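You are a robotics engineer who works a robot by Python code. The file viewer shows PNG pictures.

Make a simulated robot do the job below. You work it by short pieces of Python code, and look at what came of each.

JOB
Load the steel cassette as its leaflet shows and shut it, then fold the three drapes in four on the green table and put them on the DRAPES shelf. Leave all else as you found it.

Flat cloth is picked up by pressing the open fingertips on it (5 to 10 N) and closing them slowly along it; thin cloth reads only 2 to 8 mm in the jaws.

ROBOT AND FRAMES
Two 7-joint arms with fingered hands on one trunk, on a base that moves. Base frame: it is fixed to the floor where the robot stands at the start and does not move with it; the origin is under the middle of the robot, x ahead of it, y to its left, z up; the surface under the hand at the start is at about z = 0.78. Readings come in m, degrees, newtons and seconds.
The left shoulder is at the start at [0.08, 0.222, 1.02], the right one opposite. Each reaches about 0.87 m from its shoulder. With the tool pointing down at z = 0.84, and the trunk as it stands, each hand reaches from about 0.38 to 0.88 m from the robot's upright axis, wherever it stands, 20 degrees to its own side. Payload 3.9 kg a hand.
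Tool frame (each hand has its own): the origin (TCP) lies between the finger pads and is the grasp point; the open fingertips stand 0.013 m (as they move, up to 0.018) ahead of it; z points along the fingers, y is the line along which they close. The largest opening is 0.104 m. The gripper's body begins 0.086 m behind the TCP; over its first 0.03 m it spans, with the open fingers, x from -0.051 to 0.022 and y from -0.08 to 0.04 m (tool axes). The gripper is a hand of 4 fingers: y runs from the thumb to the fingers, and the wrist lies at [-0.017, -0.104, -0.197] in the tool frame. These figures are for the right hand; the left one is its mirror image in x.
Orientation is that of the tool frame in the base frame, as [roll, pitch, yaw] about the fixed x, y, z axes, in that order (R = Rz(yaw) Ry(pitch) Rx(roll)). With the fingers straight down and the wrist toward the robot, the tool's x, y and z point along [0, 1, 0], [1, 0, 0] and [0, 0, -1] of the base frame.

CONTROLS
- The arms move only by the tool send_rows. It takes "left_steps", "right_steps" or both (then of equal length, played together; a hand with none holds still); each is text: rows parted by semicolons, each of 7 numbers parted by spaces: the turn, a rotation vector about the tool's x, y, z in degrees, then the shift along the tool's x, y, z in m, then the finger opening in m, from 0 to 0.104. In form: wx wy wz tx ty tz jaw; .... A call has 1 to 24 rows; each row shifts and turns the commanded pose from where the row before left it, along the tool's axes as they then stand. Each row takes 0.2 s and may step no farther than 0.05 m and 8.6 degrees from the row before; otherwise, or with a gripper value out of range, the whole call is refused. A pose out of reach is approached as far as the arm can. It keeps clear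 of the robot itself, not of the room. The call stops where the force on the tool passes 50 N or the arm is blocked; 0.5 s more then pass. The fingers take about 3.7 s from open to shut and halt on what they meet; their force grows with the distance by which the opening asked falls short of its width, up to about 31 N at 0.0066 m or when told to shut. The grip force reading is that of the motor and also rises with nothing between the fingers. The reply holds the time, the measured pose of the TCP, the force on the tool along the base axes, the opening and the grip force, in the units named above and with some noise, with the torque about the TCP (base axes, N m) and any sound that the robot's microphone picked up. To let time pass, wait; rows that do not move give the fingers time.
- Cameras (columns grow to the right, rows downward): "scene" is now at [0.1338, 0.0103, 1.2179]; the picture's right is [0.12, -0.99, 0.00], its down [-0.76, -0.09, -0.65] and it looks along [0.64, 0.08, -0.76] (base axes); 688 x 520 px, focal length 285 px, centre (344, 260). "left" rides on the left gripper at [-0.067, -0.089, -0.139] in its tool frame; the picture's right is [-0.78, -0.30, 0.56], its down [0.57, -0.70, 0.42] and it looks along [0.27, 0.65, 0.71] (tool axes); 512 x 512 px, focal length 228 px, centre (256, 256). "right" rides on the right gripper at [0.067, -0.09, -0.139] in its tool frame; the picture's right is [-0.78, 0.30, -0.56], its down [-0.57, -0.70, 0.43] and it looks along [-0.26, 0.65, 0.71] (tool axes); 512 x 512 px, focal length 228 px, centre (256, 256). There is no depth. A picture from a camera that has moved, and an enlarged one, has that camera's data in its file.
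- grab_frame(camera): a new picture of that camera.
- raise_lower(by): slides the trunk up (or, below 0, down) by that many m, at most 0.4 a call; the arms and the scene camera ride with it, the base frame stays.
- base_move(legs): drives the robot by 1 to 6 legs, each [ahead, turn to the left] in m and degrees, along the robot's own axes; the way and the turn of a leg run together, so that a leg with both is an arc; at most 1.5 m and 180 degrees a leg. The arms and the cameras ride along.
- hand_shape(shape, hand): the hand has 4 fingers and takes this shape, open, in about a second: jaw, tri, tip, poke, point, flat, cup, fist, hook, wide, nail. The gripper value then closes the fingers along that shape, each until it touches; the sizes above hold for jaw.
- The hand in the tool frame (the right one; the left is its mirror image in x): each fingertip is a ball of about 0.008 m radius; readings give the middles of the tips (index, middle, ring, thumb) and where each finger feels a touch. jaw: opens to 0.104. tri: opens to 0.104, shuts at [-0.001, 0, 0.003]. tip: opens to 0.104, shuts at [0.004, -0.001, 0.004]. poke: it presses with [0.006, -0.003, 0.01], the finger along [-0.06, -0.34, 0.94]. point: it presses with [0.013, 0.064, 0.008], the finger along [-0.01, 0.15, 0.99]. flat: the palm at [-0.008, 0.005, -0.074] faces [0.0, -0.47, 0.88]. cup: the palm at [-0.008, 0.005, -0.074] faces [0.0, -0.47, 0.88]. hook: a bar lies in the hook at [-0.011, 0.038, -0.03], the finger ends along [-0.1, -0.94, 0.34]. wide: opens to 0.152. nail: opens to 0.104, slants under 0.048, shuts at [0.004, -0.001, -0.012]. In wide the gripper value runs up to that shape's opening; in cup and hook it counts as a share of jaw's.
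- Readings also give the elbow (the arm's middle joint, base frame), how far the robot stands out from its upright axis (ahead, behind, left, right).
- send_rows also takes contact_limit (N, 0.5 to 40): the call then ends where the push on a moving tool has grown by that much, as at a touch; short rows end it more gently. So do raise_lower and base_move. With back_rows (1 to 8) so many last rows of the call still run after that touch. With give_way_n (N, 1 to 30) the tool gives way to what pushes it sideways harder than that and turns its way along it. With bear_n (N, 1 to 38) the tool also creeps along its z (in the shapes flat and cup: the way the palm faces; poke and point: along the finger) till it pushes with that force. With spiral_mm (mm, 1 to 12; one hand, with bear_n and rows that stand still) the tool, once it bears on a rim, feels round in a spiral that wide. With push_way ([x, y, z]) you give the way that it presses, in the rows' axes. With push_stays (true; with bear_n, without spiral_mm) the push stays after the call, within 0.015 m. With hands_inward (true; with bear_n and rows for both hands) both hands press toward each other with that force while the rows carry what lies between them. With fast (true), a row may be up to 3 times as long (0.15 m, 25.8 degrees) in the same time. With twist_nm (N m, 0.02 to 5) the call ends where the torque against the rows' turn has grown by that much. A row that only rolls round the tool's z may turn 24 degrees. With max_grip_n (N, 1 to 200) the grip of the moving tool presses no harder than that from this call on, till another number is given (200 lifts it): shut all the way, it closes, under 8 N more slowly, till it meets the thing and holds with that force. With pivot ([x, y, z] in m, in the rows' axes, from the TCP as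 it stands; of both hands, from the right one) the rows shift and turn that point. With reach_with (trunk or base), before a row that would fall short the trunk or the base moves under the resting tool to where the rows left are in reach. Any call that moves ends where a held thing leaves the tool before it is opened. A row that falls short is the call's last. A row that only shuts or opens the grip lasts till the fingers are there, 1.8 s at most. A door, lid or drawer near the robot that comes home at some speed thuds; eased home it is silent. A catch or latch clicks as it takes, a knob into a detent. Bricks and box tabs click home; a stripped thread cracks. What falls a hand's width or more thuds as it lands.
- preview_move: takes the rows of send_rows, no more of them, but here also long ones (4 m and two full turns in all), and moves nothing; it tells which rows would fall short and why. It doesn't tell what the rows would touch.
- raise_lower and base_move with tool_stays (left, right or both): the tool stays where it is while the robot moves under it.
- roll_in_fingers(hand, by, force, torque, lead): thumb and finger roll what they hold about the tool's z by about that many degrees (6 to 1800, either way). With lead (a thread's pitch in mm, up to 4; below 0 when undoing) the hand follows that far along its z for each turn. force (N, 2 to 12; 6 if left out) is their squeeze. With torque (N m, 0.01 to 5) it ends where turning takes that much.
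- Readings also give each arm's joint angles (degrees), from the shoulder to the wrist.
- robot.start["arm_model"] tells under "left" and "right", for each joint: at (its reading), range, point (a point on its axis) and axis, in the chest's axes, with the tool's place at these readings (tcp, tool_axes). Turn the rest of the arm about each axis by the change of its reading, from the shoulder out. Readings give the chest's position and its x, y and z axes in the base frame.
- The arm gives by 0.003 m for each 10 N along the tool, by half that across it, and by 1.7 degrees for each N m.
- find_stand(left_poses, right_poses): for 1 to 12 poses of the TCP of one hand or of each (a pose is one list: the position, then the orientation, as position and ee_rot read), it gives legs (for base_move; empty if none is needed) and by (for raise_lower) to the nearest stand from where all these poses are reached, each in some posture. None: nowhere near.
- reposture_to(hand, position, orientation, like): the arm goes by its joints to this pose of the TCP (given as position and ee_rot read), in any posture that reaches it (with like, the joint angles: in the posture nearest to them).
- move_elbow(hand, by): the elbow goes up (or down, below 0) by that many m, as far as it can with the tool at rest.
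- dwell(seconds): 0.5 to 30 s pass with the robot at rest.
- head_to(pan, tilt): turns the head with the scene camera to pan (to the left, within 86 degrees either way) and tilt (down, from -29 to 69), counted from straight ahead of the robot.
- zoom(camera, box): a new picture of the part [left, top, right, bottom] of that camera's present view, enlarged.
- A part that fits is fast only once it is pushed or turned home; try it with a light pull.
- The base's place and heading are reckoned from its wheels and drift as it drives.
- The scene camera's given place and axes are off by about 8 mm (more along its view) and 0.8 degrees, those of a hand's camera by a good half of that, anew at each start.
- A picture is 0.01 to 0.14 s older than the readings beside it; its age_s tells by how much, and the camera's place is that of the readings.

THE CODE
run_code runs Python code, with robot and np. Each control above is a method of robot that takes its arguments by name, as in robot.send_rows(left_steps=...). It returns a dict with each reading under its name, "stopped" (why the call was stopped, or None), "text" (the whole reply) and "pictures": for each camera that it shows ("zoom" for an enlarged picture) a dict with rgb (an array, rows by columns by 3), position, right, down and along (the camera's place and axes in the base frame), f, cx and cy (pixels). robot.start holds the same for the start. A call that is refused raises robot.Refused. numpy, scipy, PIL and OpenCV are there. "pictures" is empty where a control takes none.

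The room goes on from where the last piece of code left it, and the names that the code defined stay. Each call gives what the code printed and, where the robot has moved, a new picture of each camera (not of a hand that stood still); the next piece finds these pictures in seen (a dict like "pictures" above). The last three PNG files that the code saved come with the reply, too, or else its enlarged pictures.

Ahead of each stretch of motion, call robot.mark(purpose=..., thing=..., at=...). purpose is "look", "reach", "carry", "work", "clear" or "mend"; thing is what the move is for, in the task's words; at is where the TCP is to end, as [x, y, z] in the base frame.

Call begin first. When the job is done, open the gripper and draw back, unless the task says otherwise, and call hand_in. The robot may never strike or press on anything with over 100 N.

Request:
begin()

```text
The code runs in /workdir/runs/start0.
t: 0.0
left_position: [0.475, 0.252, 0.9718]
left_ee_rot: [179.7, -0.4, 90.1]
left_force: [0.0, 0.0, 0.0]
left_moment: [0.0, 0.0, 0.0]
left_opening: 0.1039
left_grip_force: 0.1
left_shape: jaw
left_fingertips: [[-0.012, 0.0593, 0.0023], [0.0111, 0.0599, 0.004], [0.0353, 0.0601, -0.0001], [-0.0003, -0.0603, 0.0004]]
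left_joint angles: [29.6, 64.4, 1.7, 139.6, 64.7, -106.9, 51.4]
left_elbow: [0.2031, 0.4711, 0.9341]
right_position: [0.5446, -0.1682, 0.9628]
right_ee_rot: [179.7, -0.2, 89.9]
right_force: [0.0, 0.0, 0.0]
right_moment: [0.0, 0.0, 0.0]
right_opening: 0.1037
right_grip_force: 0.1
right_shape: jaw
right_fingertips: [[0.0123, 0.0591, 0.0033], [-0.011, 0.0603, 0.0041], [-0.0346, 0.0596, 0.0001], [0.0, -0.06, 0.0017]]
right_joint angles: [53.9, 64.0, -29.2, 128.3, 60.7, -98.2, 61.9]
right_elbow: [0.27, -0.4427, 0.9871]
trunk travel left (down, up): [-0.47, 0.47]
robot x, y, heading: [0.0, -0.0014, 0.1]
stands out: [0.62, 0.24, 0.55, 0.52]
chest position: [0.0003, -0.0, 1.0168]
chest axes: [[1.0, 0.0, -0.0002], [0.0, 1.0, 0.0], [0.0002, 0.0, 1.0]]
head pan, tilt: [7.0, 49.6]
at 0 s; pictures: scene, right, left
```

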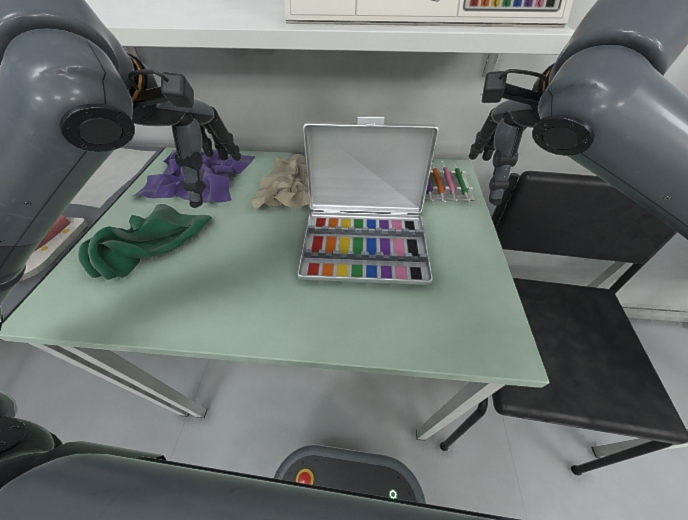

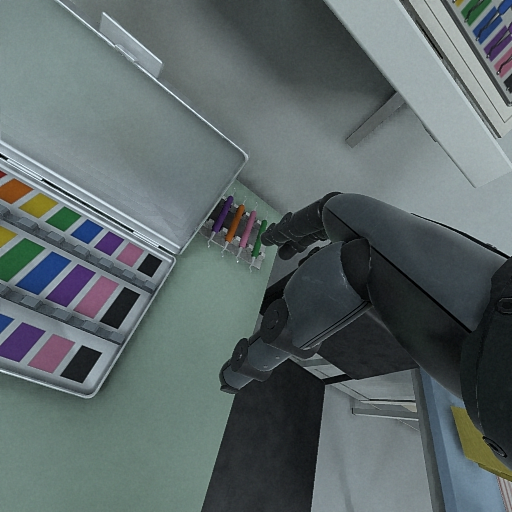

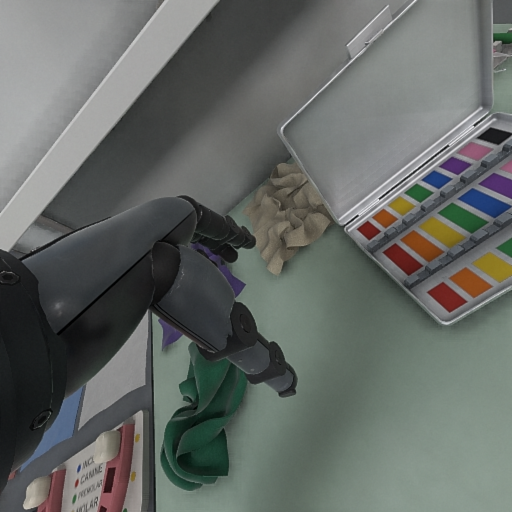

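```python
print(robot.start.keys())
from PIL import Image
import cv2
def save(p,name):
    Image.fromarray(p['rgb']).save(name)
r=robot.zoom(camera='scene',box=[280,100,500,300]); save(r['pictures']['zoom'],'z1.png')
r=robot.zoom(camera='scene',box=[410,140,490,220]); save(r['pictures']['zoom'],'z2.png')
r=robot.zoom(camera='right',box=[190,180,290,280]); save(r['pictures']['zoom'],'z3.png')
print(r['pictures']['zoom'].keys(), r['pictures']['zoom']['rgb'].shape)
print(robot.start['arm_model'])
```

```text
dict_keys(['stopped', 'text', 't', 'left_position', 'left_ee_rot', 'left_force', 'left_moment', 'left_opening', 'left_grip_force', 'left_shape', 'left_fingertips', 'left_joint angles', 'left_elbow', 'right_position', 'right_ee_rot', 'right_force', 'right_moment', 'right_opening', 'right_grip_force', 'right_shape', 'right_fingertips', 'right_joint angles', 'right_elbow', 'trunk travel left (down, up)', 'robot x, y, heading', 'stands out', 'chest position', 'chest axes', 'head pan, tilt', 'pictures', 'arm_model'])
dict_keys(['position', 'right', 'down', 'along', 'f', 'cx', 'cy', 'age_s', 'rgb']) (512, 512, 3)
{'left': {'at': [29.64, 64.36, 1.74, 139.57, 64.68, -106.89, 51.41], 'range': [[-66.0, 170.0], [-23.0, 147.0], [-147.0, 147.0], [2.0, 144.0], [-164.0, 164.0], [-115.0, 115.0], [-172.0, 172.0]], 'point': [[0.0698, 0.1535, 0.0001], [0.08, 0.2222, 0.0027], [0.1092, 0.2982, -0.0275], [0.2028, 0.4714, -0.0831], [0.2615, 0.4033, -0.0145], [0.3693, 0.2673, 0.151], [0.4026, 0.2677, 0.1072]], 'axis': [[0.0, -0.9553, -0.2955], [0.869, -0.1462, 0.4727], [-0.3363, -0.8752, 0.3476], [0.3891, -0.4653, -0.795], [-0.3002, 0.7519, -0.587], [-0.6208, -0.6212, -0.4782], [-0.6057, -0.0072, 0.7957]], 'slides': [False, False, False, False, False, False, False], 'tcp': [0.4747, 0.2522, -0.0452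], 'tool_axes': [[-0.0018, 1.0, 0.0077], [1.0, 0.0017, 0.0048], [0.0048, 0.0077, -1.0]]}, 'right': {'at': [53.85, 64.04, -29.18, 128.33, 60.65, -98.16, 61.87], 'range': [[-66.0, 170.0], [-23.0, 147.0], [-147.0, 147.0], [2.0, 144.0], [-164.0, 164.0], [-115.0, 115.0], [-172.0, 172.0]], 'point': [[0.0698, -0.1536, 0.0001], [0.0864, -0.2206, 0.0081], [0.1343, -0.2914, -0.0066], [0.27, -0.4428, -0.0298], [0.329, -0.3583, 0.0167], [0.4386, -0.1856, 0.142], [0.472, -0.1856, 0.0983]], 'axis': [[0.0, -0.9553, 0.2955], [-0.5898, -0.2386, -0.7715], [0.5523, -0.8162, -0.1698], [-0.2268, -0.3431, 0.9115], [0.2867, 0.8709, 0.3992], [0.7001, -0.4749, 0.5332], [0.6066, 0.0017, -0.795]], 'slides': [False, False, False, False, False, False, False], 'tcp': [0.5442, -0.1683, -0.0538], 'tool_axes': [[0.0021, 1.0, 0.0038], [1.0, -0.0021, 0.006], [0.006, 0.0038, -1.0]]}}
at 0 s; pictures: z1.png, z2.png, z3.png
```

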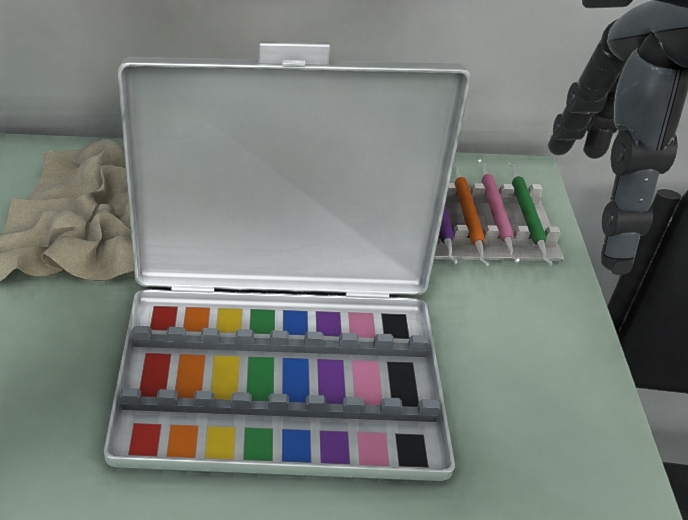

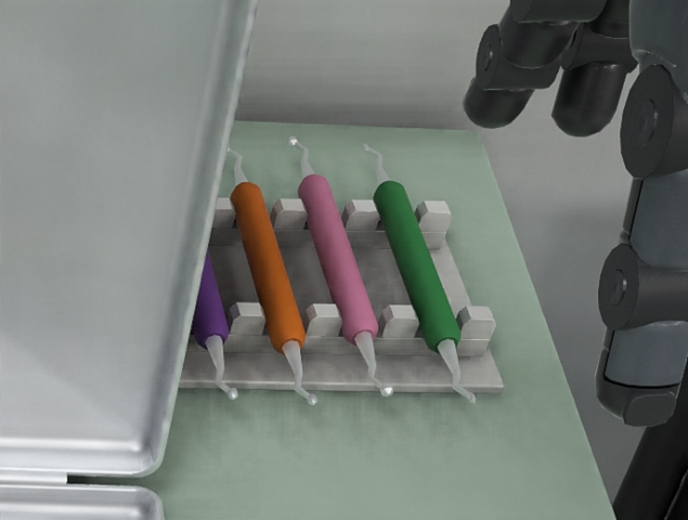

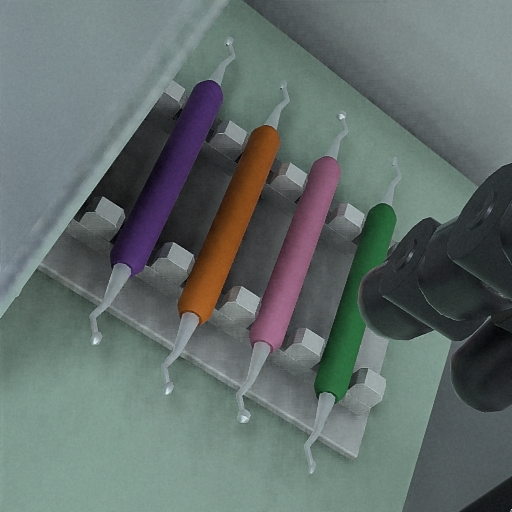

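```python
S0=robot.grab_frame(camera='scene')['pictures']['scene']
R0=robot.grab_frame(camera='right')['pictures']['right']
L0=robot.grab_frame(camera='left')['pictures']['left']
robot.mark(purpose='look',thing='leaflet',at=[0.5446,-0.1682,0.9628])
r=robot.head_to(pan=0,tilt=10)
print(r['text'])
S1=robot.grab_frame(camera='scene')['pictures']['scene']
print({k:v for k,v in S1.items() if k!='rgb'})
```

```text
t: 1.5
left_position: [0.475, 0.252, 0.9718]
left_ee_rot: [179.7, -0.4, 90.1]
left_force: [-0.1, -0.1, 0.0]
left_moment: [0.01, -0.01, 0.0]
left_opening: 0.1039
left_grip_force: 0.0
left_shape: jaw
left_fingertips: [[-0.012, 0.0593, 0.0023], [0.0111, 0.0599, 0.004], [0.0353, 0.0601, -0.0001], [-0.0003, -0.0603, 0.0004]]
left_joint angles: [29.6, 64.4, 1.7, 139.6, 64.7, -106.9, 51.4]
left_elbow: [0.2031, 0.4711, 0.9341]
right_position: [0.5446, -0.1682, 0.9628]
right_ee_rot: [179.7, -0.2, 89.9]
right_force: [0.0, 0.0, -0.1]
right_moment: [0.0, 0.0, 0.0]
right_opening: 0.1037
right_grip_force: 0.1
right_shape: jaw
right_fingertips: [[0.0123, 0.0591, 0.0033], [-0.011, 0.0603, 0.0041], [-0.0346, 0.0596, 0.0001], [0.0, -0.06, 0.0017]]
right_joint angles: [53.9, 64.0, -29.2, 128.3, 60.7, -98.2, 61.9]
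right_elbow: [0.27, -0.4427, 0.9871]
trunk travel left (down, up): [-0.47, 0.47]
robot x, y, heading: [0.0, -0.0014, 0.1]
stands out: [0.62, 0.24, 0.55, 0.52]
chest position: [0.0003, -0.0, 1.0168]
chest axes: [[1.0, 0.0, -0.0001], [0.0, 1.0, 0.0], [0.0001, 0.0, 1.0]]
head pan, tilt: [0.0, 10.0]
{'position': array([1.5350e-01, 1.0000e-04, 1.2853e+00]), 'right': array([ 6.e-04, -1.e+00,  0.e+00]), 'down': array([-1.736e-01, -1.000e-04, -9.848e-01]), 'along': array([ 9.848e-01,  6.000e-04, -1.736e-01]), 'f': 284.8, 'cx': 344.0, 'cy': 260.0, 'age_s': 0.036}
at 1 s; pictures: scene
```

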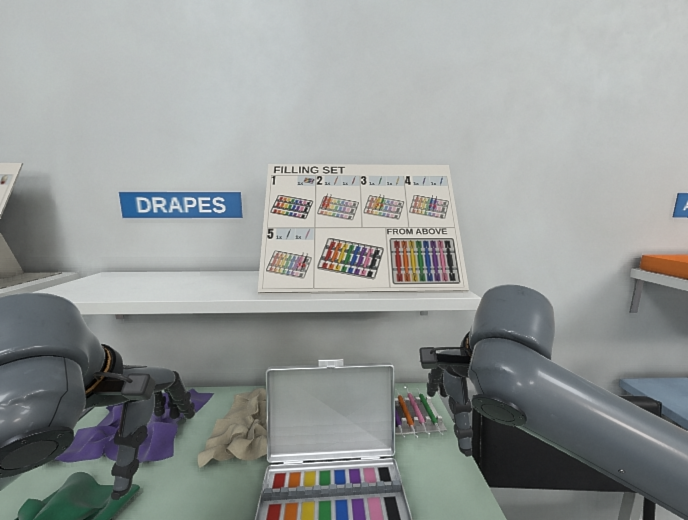

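```python
r=robot.zoom(camera='scene',box=[255,155,475,300]); save(r['pictures']['zoom'],'z1.png')
r=robot.zoom(camera='scene',box=[262,165,368,235]); save(r['pictures']['zoom'],'z2.png')
r=robot.zoom(camera='scene',box=[355,165,461,235]); save(r['pictures']['zoom'],'z3.png')
```

```text
at 1 s; pictures: z1.png, z2.png, z3.png
```

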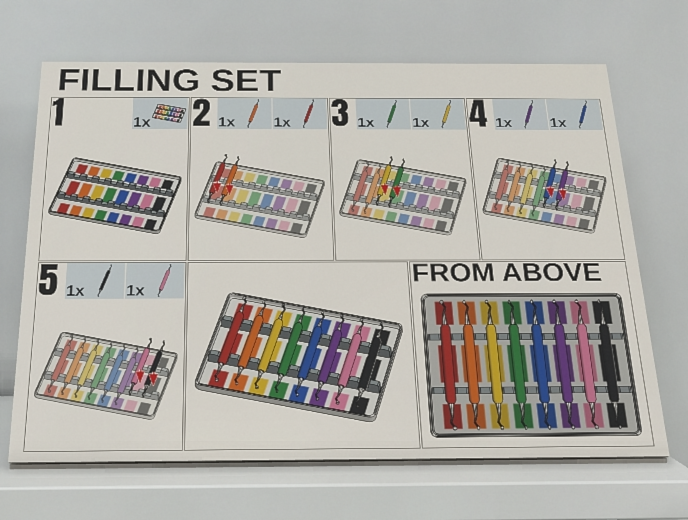

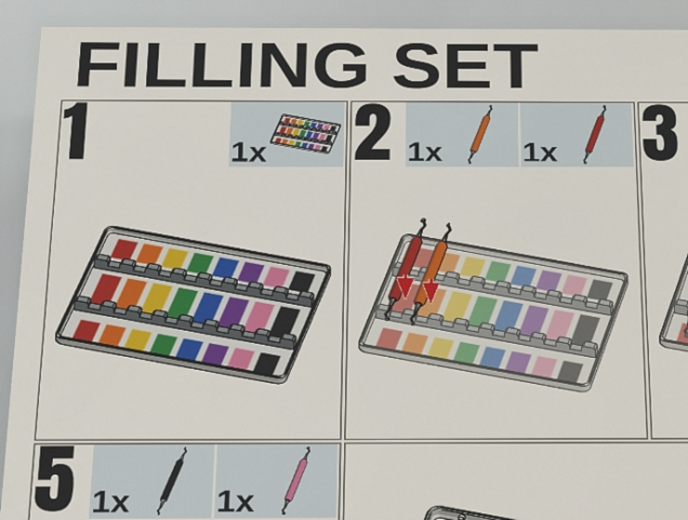

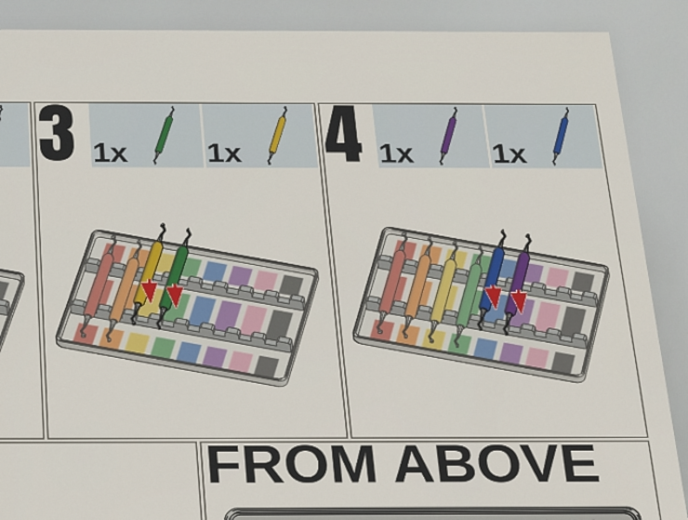

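```python
r=robot.zoom(camera='scene',box=[258,222,328,292]); save(r['pictures']['zoom'],'z1.png')
r=robot.zoom(camera='scene',box=[312,222,392,292]); save(r['pictures']['zoom'],'z2.png')
r=robot.zoom(camera='scene',box=[382,222,466,292]); save(r['pictures']['zoom'],'z3.png')
```

```text
at 1 s; pictures: z1.png, z2.png, z3.png
```

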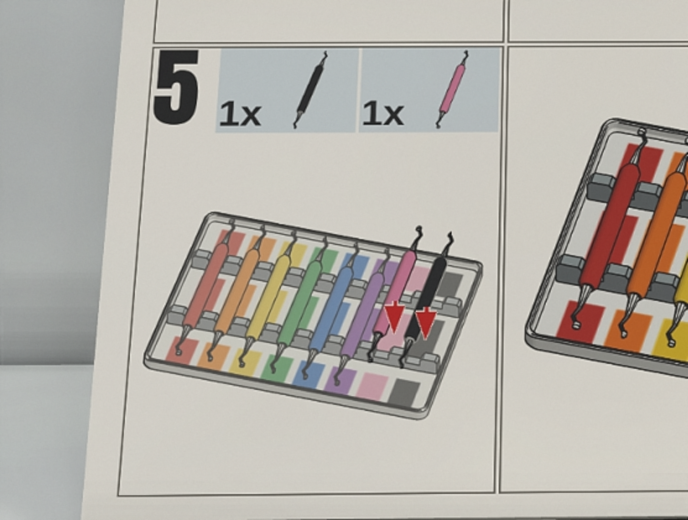

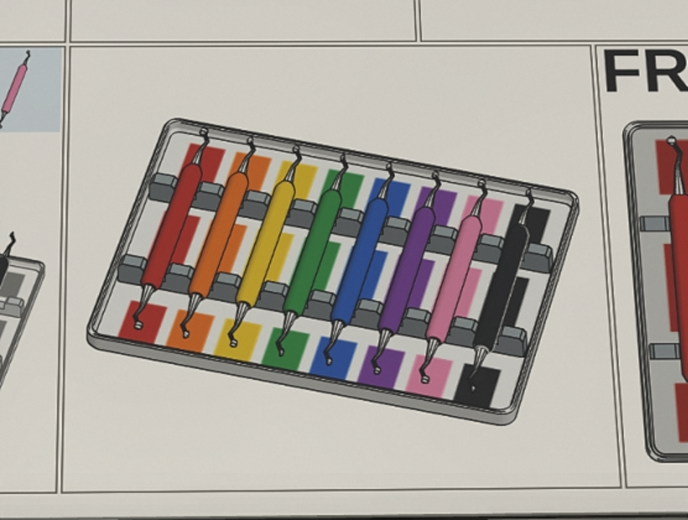

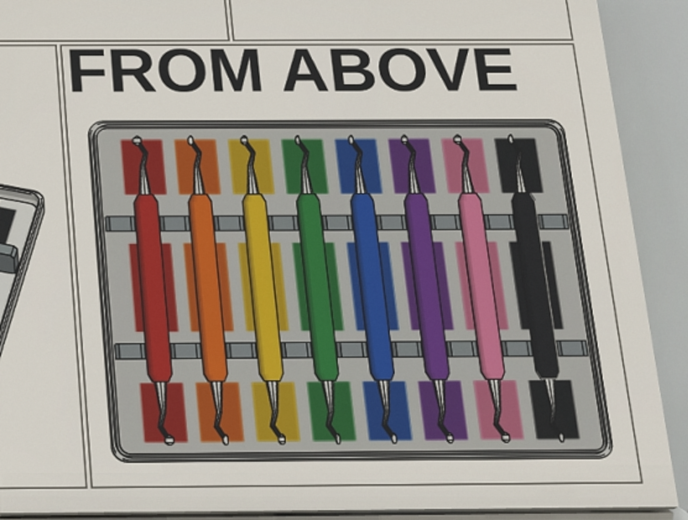

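```python
def ray(p,u,v):
    d=np.array(p['along'])+np.array(p['right'])*(u-p['cx'])/p['f']+np.array(p['down'])*(v-p['cy'])/p['f']
    return np.array(p['position'],float), d/np.linalg.norm(d)
def onz(p,u,v,z):
    o,d=ray(p,u,v); return o+d*(z-o[2])/d[2]
def proj(p,X):
    X=np.array(X,float)-np.array(p['position'])
    z=X@np.array(p['along'])
    return np.stack([p['cx']+p['f']*(X@np.array(p['right']))/z, p['cy']+p['f']*(X@np.array(p['down']))/z],-1)
def tri(obs):
    A=np.zeros((3,3));b=np.zeros(3);rs=[]
    for p,u,v in obs:
        o,d=ray(p,u,v);M=np.eye(3)-np.outer(d,d);A+=M;b+=M@o;rs.append((o,M))
    X=np.linalg.solve(A,b)
    return X,[round(float(np.linalg.norm(M@(X-o))),4) for o,M in rs]
np.set_printoptions(precision=4,suppress=True)
def topview(p,z,x0,x1,y0,y1,res=0.001):
    # image: up=+x, left=+y
    xs=np.arange(x1,x0,-res); ys=np.arange(y1,y0,-res)
    X,Y=np.meshgrid(xs,ys,indexing='ij')
    P=np.stack([X,Y,np.full_like(X,z)],-1)
    uv=proj(p,P).astype(np.float32)
    return cv2.remap(p['rgb'],uv[...,0]-0.5,uv[...,1]-0.5,cv2.INTER_CUBIC)
print('table corners S0',[onz(S0,u,v,0.78) for u,v in [(549,383),(0,335),(165,148),(472,160)]])
print('lid TL',tri([(S0,304,124),(S1,266.5,368),(L0,280,130)]))
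print('lid TR',tri([(S0,438,127),(S1,394,365),(R0,248,156)]))
print('base FR',tri([(S0,433,283),(R0,92,398)]))
print('base FL',tri([(S0,298,278),(L0,446,326)]))
print('green near end',tri([(S0,465.5,199),(R0,251,271.5)]))
save(S0,'s0.png')
Image.fromarray(cv2.resize(L0['rgb'],None,fx=2,fy=2,interpolation=cv2.INTER_CUBIC)).save('l0.png')
r=robot.zoom(camera='left',box=[432,0,512,80]); save(r['pictures']['zoom'],'z1.png')
r=robot.zoom(camera='scene',box=[180,340,480,520]); save(r['pictures']['zoom'],'z2.png')
```

```text
table corners S0 [array([ 0.3042, -0.2738,  0.78  ]), array([0.2738, 0.5993, 0.78  ]), array([0.8818, 0.65  , 0.78  ]), array([ 0.925 , -0.2645,  0.78  ])]
lid TL (array([0.6599, 0.1506, 0.9753]), [0.002, 0.0074, 0.0093])
lid TR (array([ 0.6761, -0.0983,  0.9778]), [0.0012, 0.0028, 0.003])
base FR (array([ 0.4553, -0.1139,  0.7964]), [0.0005, 0.0005])
base FL (array([0.4331, 0.1348, 0.7981]), [0.0032, 0.0032])
green near end (array([ 0.6716, -0.1993,  0.8277]), [0.0056, 0.0056])
at 1 s; pictures: l0.png, z1.png, z2.png
```

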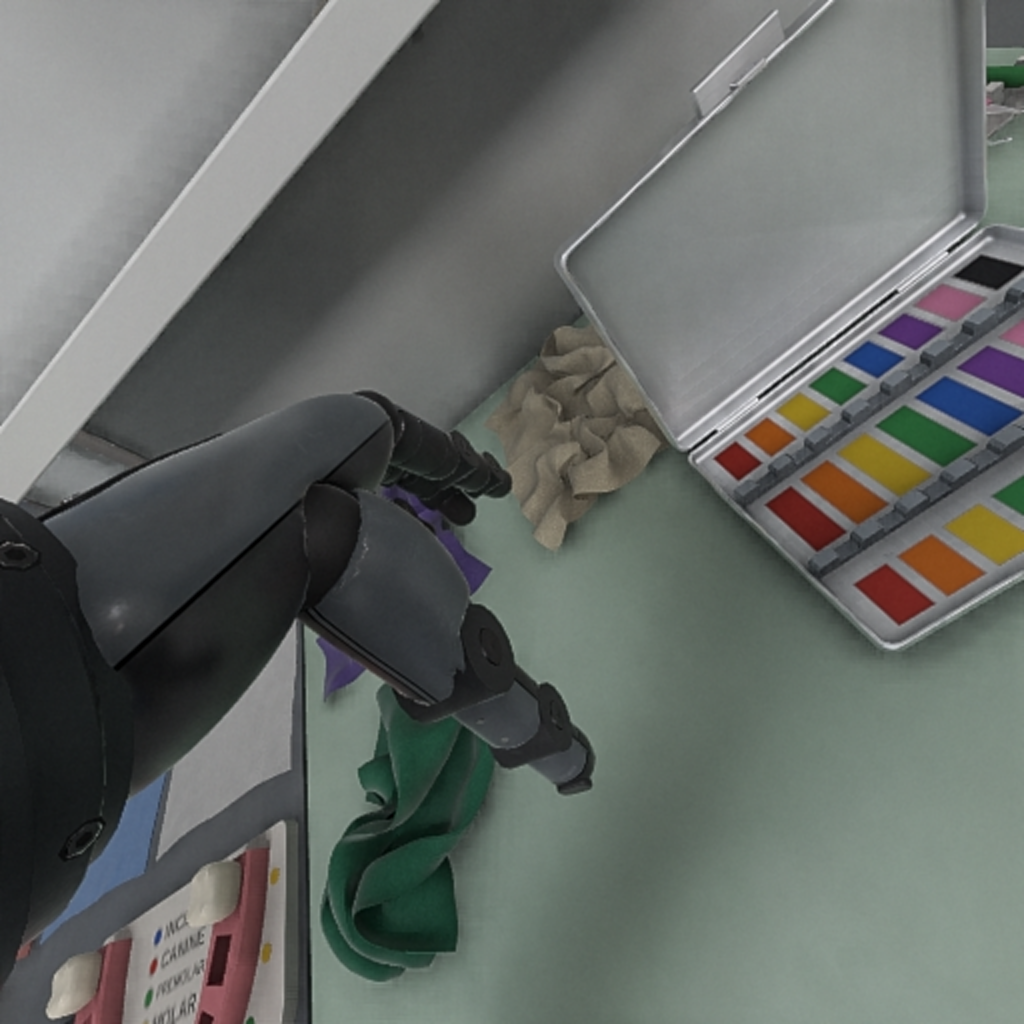

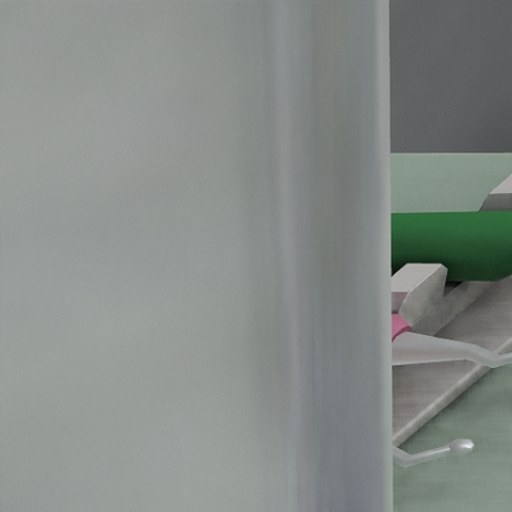

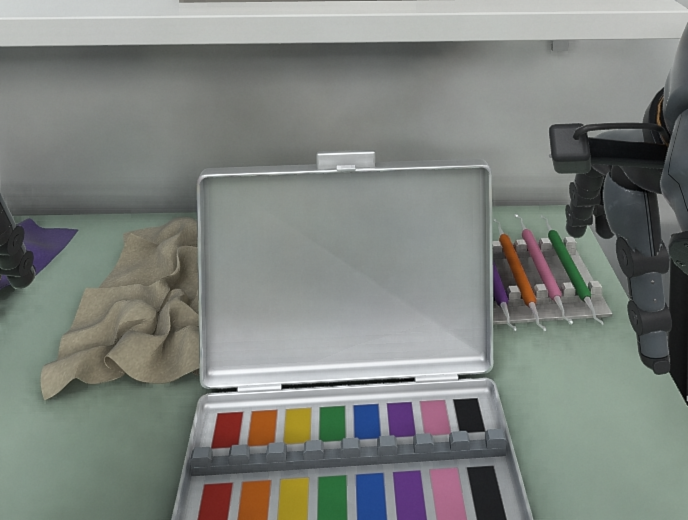

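```python
def up(p,name,box=None,s=3,grid=20):
    im=p['rgb']
    if box is None: box=[0,0,im.shape[1],im.shape[0]]
    l,t,r_,b=box
    c=cv2.resize(im[t:b,l:r_],None,fx=s,fy=s,interpolation=cv2.INTER_CUBIC).copy()
    if grid:
        for x in range((l//grid+1)*grid,r_,grid):
            cv2.line(c,(int((x-l)*s),0),(int((x-l)*s),8),(255,0,0),1); cv2.putText(c,str(x),(int((x-l)*s)-10,20),0,0.35,(255,0,0),1)
        for y in range((t//grid+1)*grid,b,grid):
            cv2.line(c,(0,int((y-t)*s)),(8,int((y-t)*s)),(255,0,0),1); cv2.putText(c,str(y),(10,int((y-t)*s)+4),0,0.35,(255,0,0),1)
    Image.fromarray(c).save(name)
up(S0,'a.png',[400,0,620,220],4)
up(S1,'b.png',[0,240,520,420],2)
up(R0,'c.png',None,2)
```

```text
at 1 s; pictures: a.png, b.png, c.png
```

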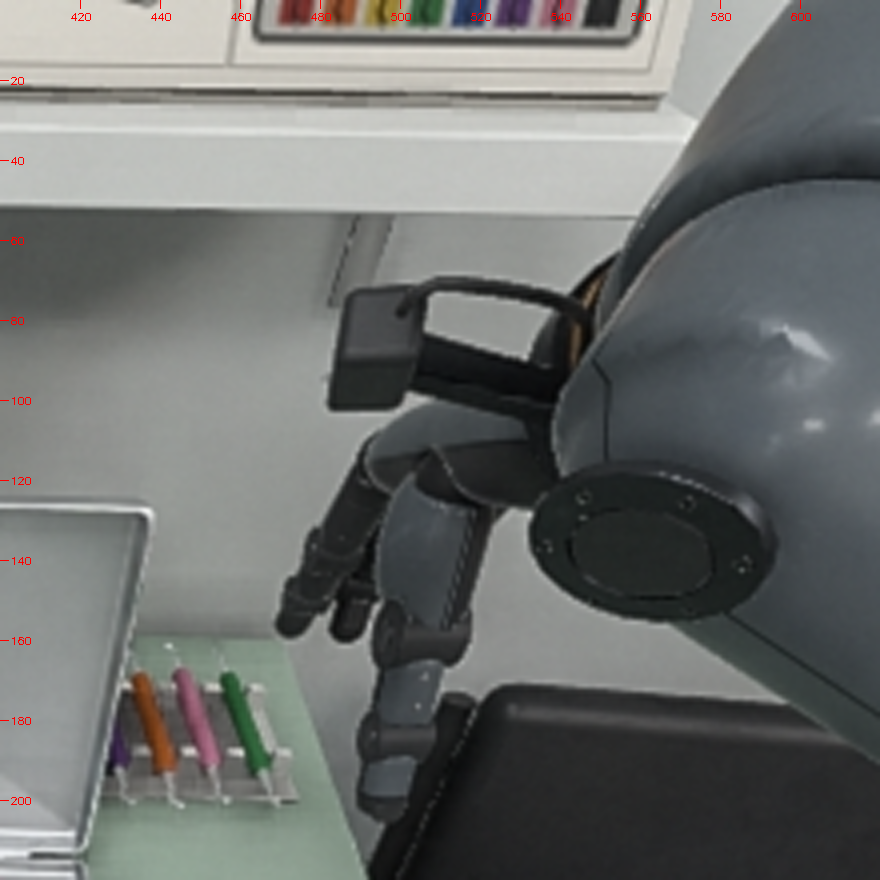

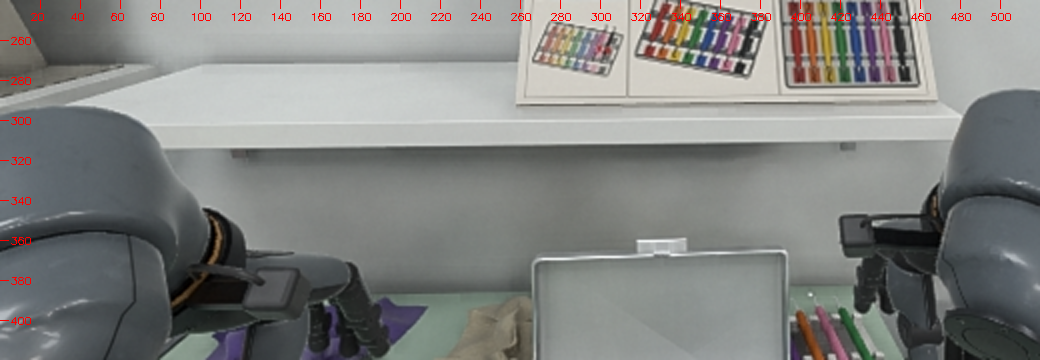

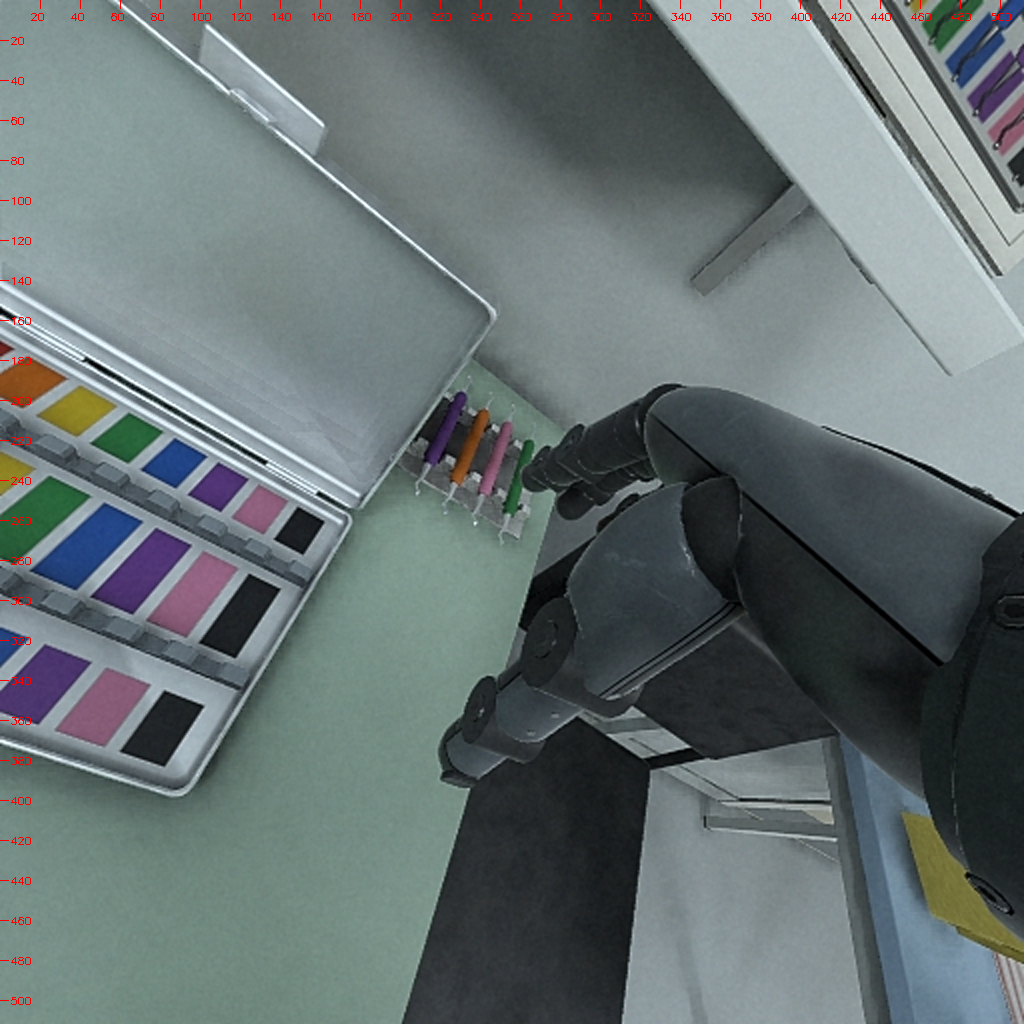

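```python
print('leaflet BR',tri([(S0,566.5,23.5),(S1,468,289.5),(R0,501,137)]))
print('shelf FR bottom R0 ray',ray(R0,475.5,187))
def planeline(p,a,b):
    o,d1=ray(p,*a);_,d2=ray(p,*b);n=np.cross(d1,d2);n/=np.linalg.norm(n);return o,n
def line2(l1,l2):
    (o1,n1),(o2,n2)=l1,l2
    d=np.cross(n1,n2);d/=np.linalg.norm(d)
    X=np.linalg.solve(np.array([n1,n2,[0,1,0]]),np.array([n1@o1,n2@o2,0]))
    return X,d
print('shelf bottom edge',line2(planeline(S1,(82,314.5),(478,309.5)),planeline(R0,(325,0),(475.5,187))))
print('shelf bottom edge',line2(planeline(S1,(82,314.5),(478,309.5)),planeline(L0,(0,257),(219,0))))
print('shelf top edge',line2(planeline(S1,(82,303),(478,297.5)),planeline(R0,(392,0),(511,170))))
o,n=planeline(S1,(82,314.5),(478,309.5)); oo,d=ray(R0,475.5,187); print('FR bottom corner',oo+d*((o-oo)@n)/(d@n))
print('rack FR corner',tri([(S0,474,200),(R0,260,269)]))
print('green near',tri([(S0,465.7,192.5),(R0,254.3,257.5)]),'far',tri([(S0,457,168),(R0,265,220)]))
print('orange near',tri([(S0,441.5,193),(R0,227.7,241.5)]),'far',tri([(S0,434.8,168),(R0,242,204.5)]))
for nm,uv in dict(hingeR=(423,212),hingeL=(309,208)).items(): print(nm,onz(S0,*uv,0.80))
Image.fromarray(topview(S0,0.78,0.2,1.0,-0.4,0.75)).save('a.png')
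```

```text
leaflet BR (array([ 0.714 , -0.2543,  1.1237]), [0.0014, 0.0027, 0.0037])
shelf FR bottom R0 ray (array([ 0.454 , -0.1017,  1.1013]), array([ 0.8057, -0.5915, -0.0331]))
shelf bottom edge (array([0.6775, 0.    , 1.0927]), array([ 0.0472, -0.9989, -0.0039]))
shelf bottom edge (array([0.7209, 0.    , 1.0767]), array([ 0.0963, -0.9951, -0.022 ]))
shelf top edge (array([0.6769, 0.    , 1.1166]), array([ 0.0616, -0.9981, -0.0052]))
FR bottom corner [ 0.6905 -0.2753  1.0916]
rack FR corner (array([ 0.7124, -0.2299,  0.7971]), [0.0011, 0.0011])
green near (array([ 0.7065, -0.2026,  0.8202]), [0.0012, 0.0012]) far (array([ 0.7911, -0.1901,  0.8305]), [0.0003, 0.0003])
orange near (array([ 0.7074, -0.1501,  0.8129]), [0.0015, 0.0015]) far (array([ 0.7903, -0.1376,  0.8265]), [0.0009, 0.0009])
hingeR [ 0.6499 -0.1056  0.8   ]
hingeL [0.6324 0.1519 0.8   ]
at 1 s; pictures: a.png
```

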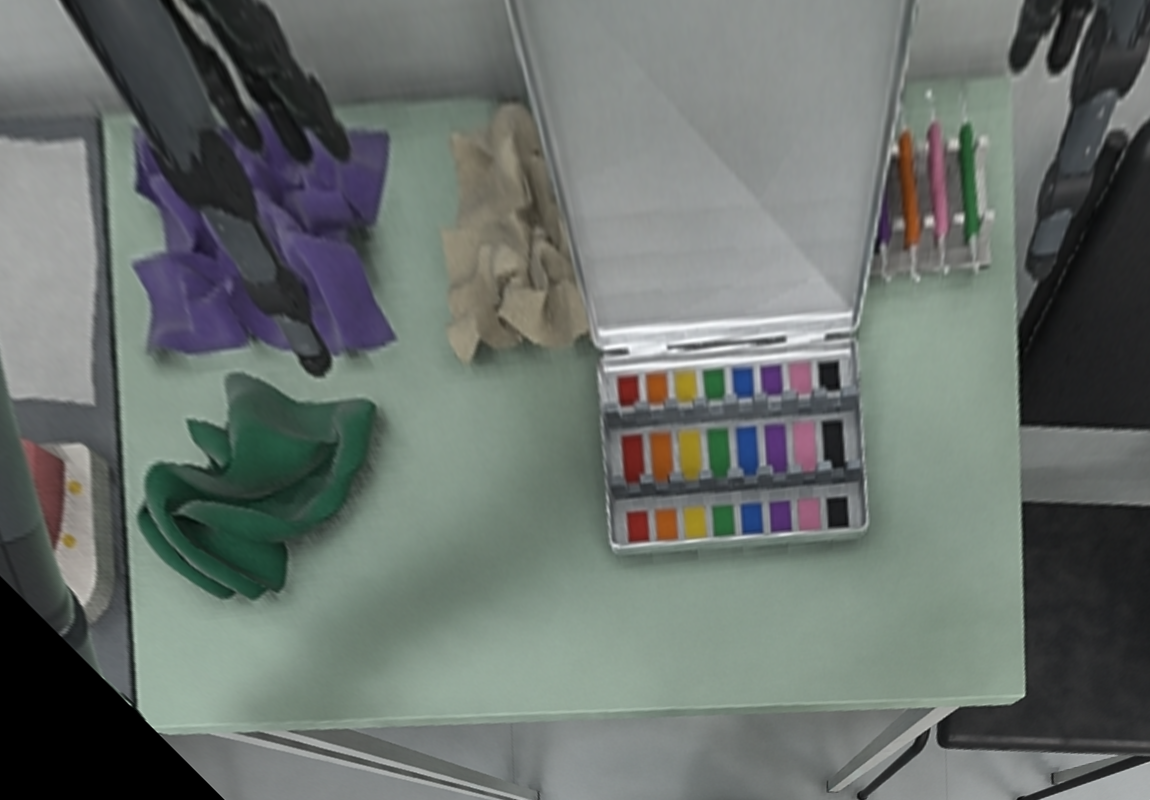

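```python
from scipy.spatial.transform import Rotation as Rot, Slerp
def Rm(e): return Rot.from_euler('xyz',e,degrees=True).as_matrix()
def eul(R): return Rot.from_matrix(R).as_euler('xyz',degrees=True)
def rx(a): return Rot.from_euler('x',a,degrees=True).as_matrix()
def ry(a): return Rot.from_euler('y',a,degrees=True).as_matrix()
def rz(a): return Rot.from_euler('z',a,degrees=True).as_matrix()
def down(yaw): return Rm([180,0,yaw])
ps=[[0.75,-0.2,0.81,180,0,184],[0.75,-0.01,0.81,180,0,184],[0.54,0.12,0.80,180,0,184],[0.54,-0.09,0.80,180,0,184],[0.54,-0.25,0.85,180,0,184]]
r=robot.find_stand(right_poses=ps); print(r['text'])
ps2=[[0.76,-0.01,0.81,*eul(ry(12)@down(184))]]+ps
r=robot.find_stand(right_poses=ps2); print(r['text'])
r=robot.zoom(camera='right',box=[330,60,512,200]); save(r['pictures']['zoom'],'z1.png')
r=robot.zoom(camera='scene',box=[400,270,600,470]); save(r['pictures']['zoom'],'z2.png')
r=robot.zoom(camera='right',box=[0,150,260,410]); save(r['pictures']['zoom'],'z3.png')
```

```text
legs: [[0.0, 18.4], [0.2372, 0.0], [0.0, -18.4]]
by: 0.0
legs: [[0.0, 18.4], [0.2372, 0.0], [0.0, -18.4]]
by: 0.0
at 1 s; pictures: scene, z1.png, z2.png, z3.png
```

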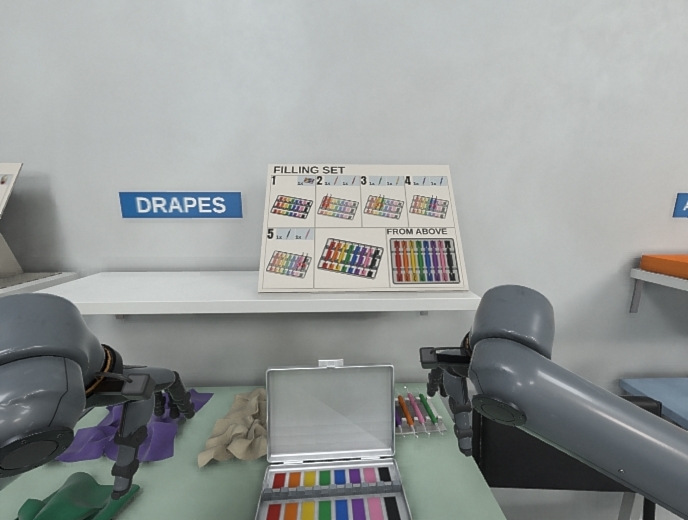

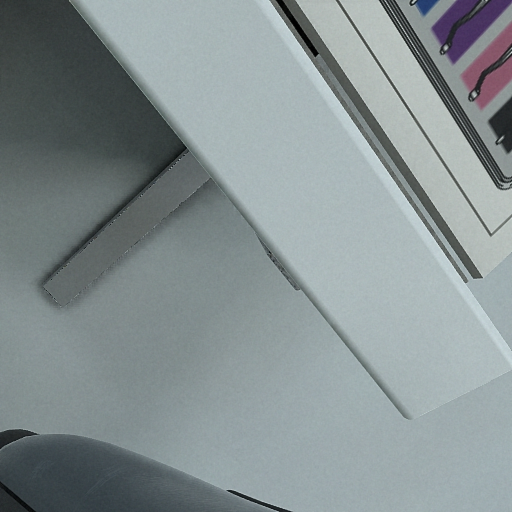

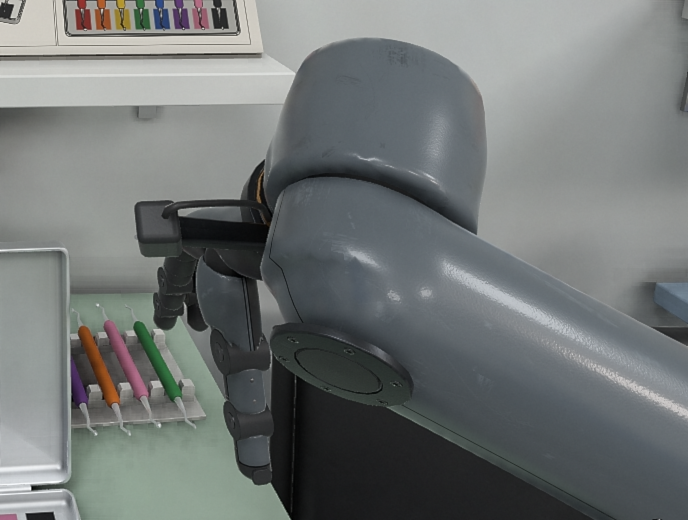

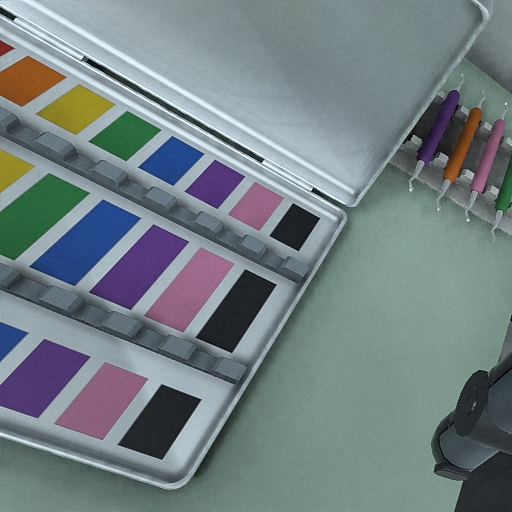

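```python
AM=robot.start['arm_model']
def fk(side,q,chest=np.array([0,0,1.0168]),CR=np.eye(3)):
    m=AM[side]; R=np.eye(3); t=np.zeros(3); pts=[];axs=[]
    for i in range(7):
        p=np.array(m['point'][i]);a=np.array(m['axis'][i]);a=a/np.linalg.norm(a)
        pts.append(R@p+t);axs.append(R@a)
        Ri=Rot.from_rotvec(a*np.radians(q[i]-m['at'][i])).as_matrix()
        t=R@(p-Ri@p)+t; R=R@Ri
    tcp=R@np.array(m['tcp'])+t; TR=R@np.array(m['tool_axes']).T
    return chest+CR@tcp,CR@TR,chest+np.array(pts)@CR.T,np.array(axs)@CR.T
tcp,TR,pts,axs=fk('right',AM['right']['at']); print(tcp,TR,pts)
def distray(p,u,v,X):
    o,d=ray(p,u,v); w=X-o; return np.linalg.norm(w-d*(w@d))
W=pts[5]; print('wrist in S1',proj(S1,W),'S0',proj(S0,W))
for uv in [(510,286),(495,289),(530,289),(552,305),(554,325),(478,310),(470,340),(468,365),(474,392),(510,423)]: print(uv,round(distray(S1,*uv,W),4))
im=S1['rgb'].copy()
for side in ['left','right']:
    tcp,TR,pts,axs=fk(side,AM[side]['at'])
    for i in range(3,7):
        a=proj(S1,pts[i]);
        if i>3: cv2.circle(im,tuple(int(x) for x in a),2,(255,0,0),-1)
    for i in [4,5,6]:
        a=proj(S1,pts[5]-axs[i]*0.06);b=proj(S1,pts[5]+axs[i]*0.06)
        cv2.line(im,tuple(int(x) for x in a),tuple(int(x) for x in b),[(255,0,0),(0,255,0),(0,0,255)][i-4],1)
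up(dict(rgb=im),'a.png',[400,260,688,520],3)
up(dict(rgb=im),'b.png',[0,260,260,520],3)
```

```text
[ 0.5442 -0.1683  0.963 ] [[ 0.0021  1.      0.006 ]
 [ 1.     -0.0021  0.0038]
 [ 0.0038  0.006  -1.    ]] [[ 0.0698 -0.1536  1.0169]
 [ 0.0864 -0.2206  1.0249]
 [ 0.1343 -0.2914  1.0102]
 [ 0.27   -0.4428  0.987 ]
 [ 0.329  -0.3583  1.0335]
 [ 0.4386 -0.1856  1.1588]
 [ 0.472  -0.1856  1.1151]]
wrist in S1 [518.9285 330.681 ] S0 [636.104  40.777]
(510, 286) 0.0477
(495, 289) 0.0486
(530, 289) 0.0457
(552, 305) 0.0411
(554, 325) 0.0316
(478, 310) 0.0436
(470, 340) 0.0498
(468, 365) 0.0647
(474, 392) 0.0805
(510, 423) 0.0904
at 1 s; pictures: a.png, b.png
```

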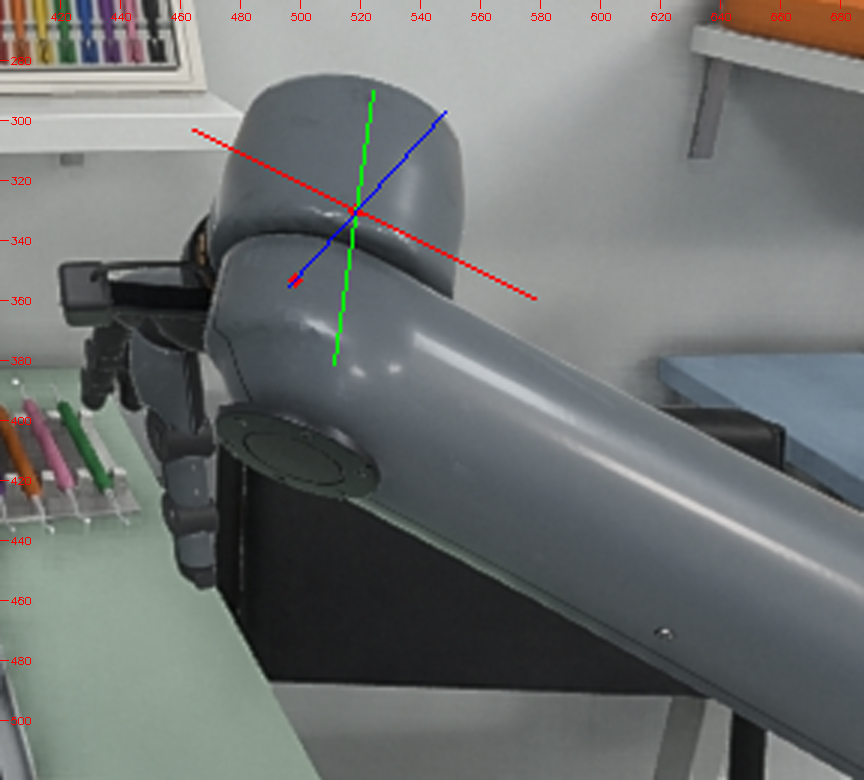

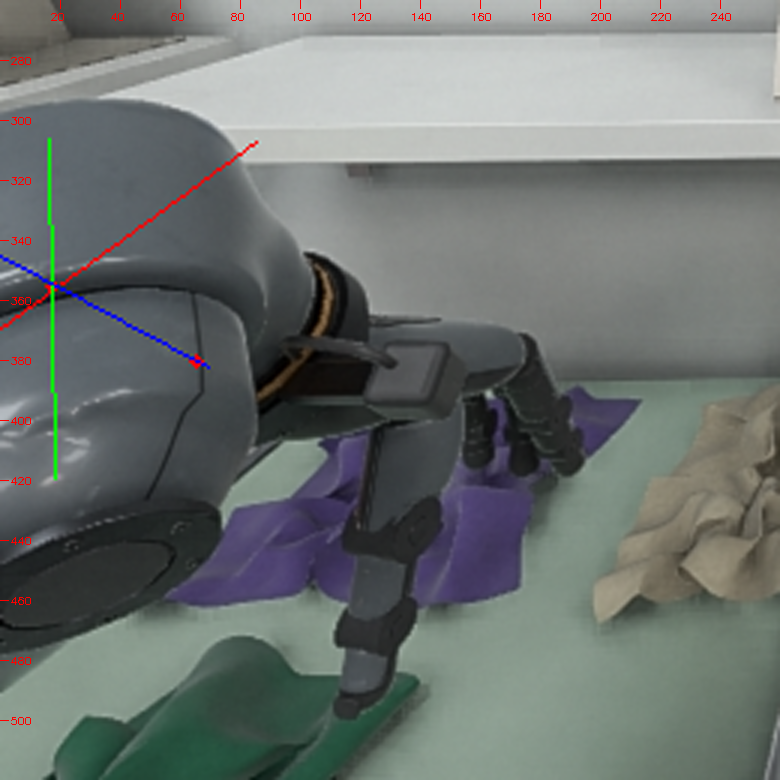

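```python
print('table leg FR foot',onz(S0,420,438,0),onz(S0,428,438,0),' FL foot',onz(S0,203,416,0),onz(S0,185,416,0))
print('chair feet',onz(S0,444,447,0),onz(S0,575,471,0),onz(S0,598,452,0))
for z in [0.2,0.3,0.4]: print('base outline',z,[onz(S0,u,v,z)[:2] for u,v in [(275,478),(300,450),(345,448),(400,458),(424,498)]])
print('chair back TL',tri([(S0,524,171),(R0,293,259)]))
print('chair back bottom-left',tri([(S0,503,249),(S1,490,486)]))
print('chair seat',[onz(S0,u,v,0.46) for u,v in [(495,400),(513,279),(612,290),(688,432)]])
up(S0,'a.png',[230,140,688,520],2)
up(S0,'b.png',[0,300,344,520],3)
```

```text
table leg FR foot [ 0.347  -0.2443  0.    ] [ 0.3505 -0.2734  0.    ]  FL foot [ 0.319   0.5772 -0.    ] [0.3106 0.6456 0.    ]
chair feet [ 0.3293 -0.3287  0.    ] [ 0.3132 -0.7693  0.    ] [ 0.3808 -0.8726  0.    ]
base outline 0.2 [array([0.163 , 0.2114]), array([0.237 , 0.1557]), array([0.2584, 0.0225]), array([ 0.2535, -0.1414]), array([ 0.1703, -0.2063])]
base outline 0.3 [array([0.1601, 0.1917]), array([0.2269, 0.1414]), array([0.2462, 0.0213]), array([ 0.2418, -0.1265]), array([ 0.1667, -0.185 ])]
base outline 0.4 [array([0.1573, 0.1719]), array([0.2167, 0.1271]), array([0.2339, 0.0201]), array([ 0.23  , -0.1116]), array([ 0.1631, -0.1637])]
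chair back TL (array([ 0.634 , -0.2334,  0.93  ]), [0.0246, 0.0246])
chair back bottom-left (array([ 0.6922, -0.3353,  0.6702]), [0.0086, 0.0086])
chair seat [array([ 0.3703, -0.3356,  0.46  ]), array([ 0.761 , -0.4762,  0.46  ]), array([ 0.754, -0.78 ,  0.46 ]), array([ 0.3538, -0.7628,  0.46  ])]
at 1 s; pictures: a.png, b.png
```

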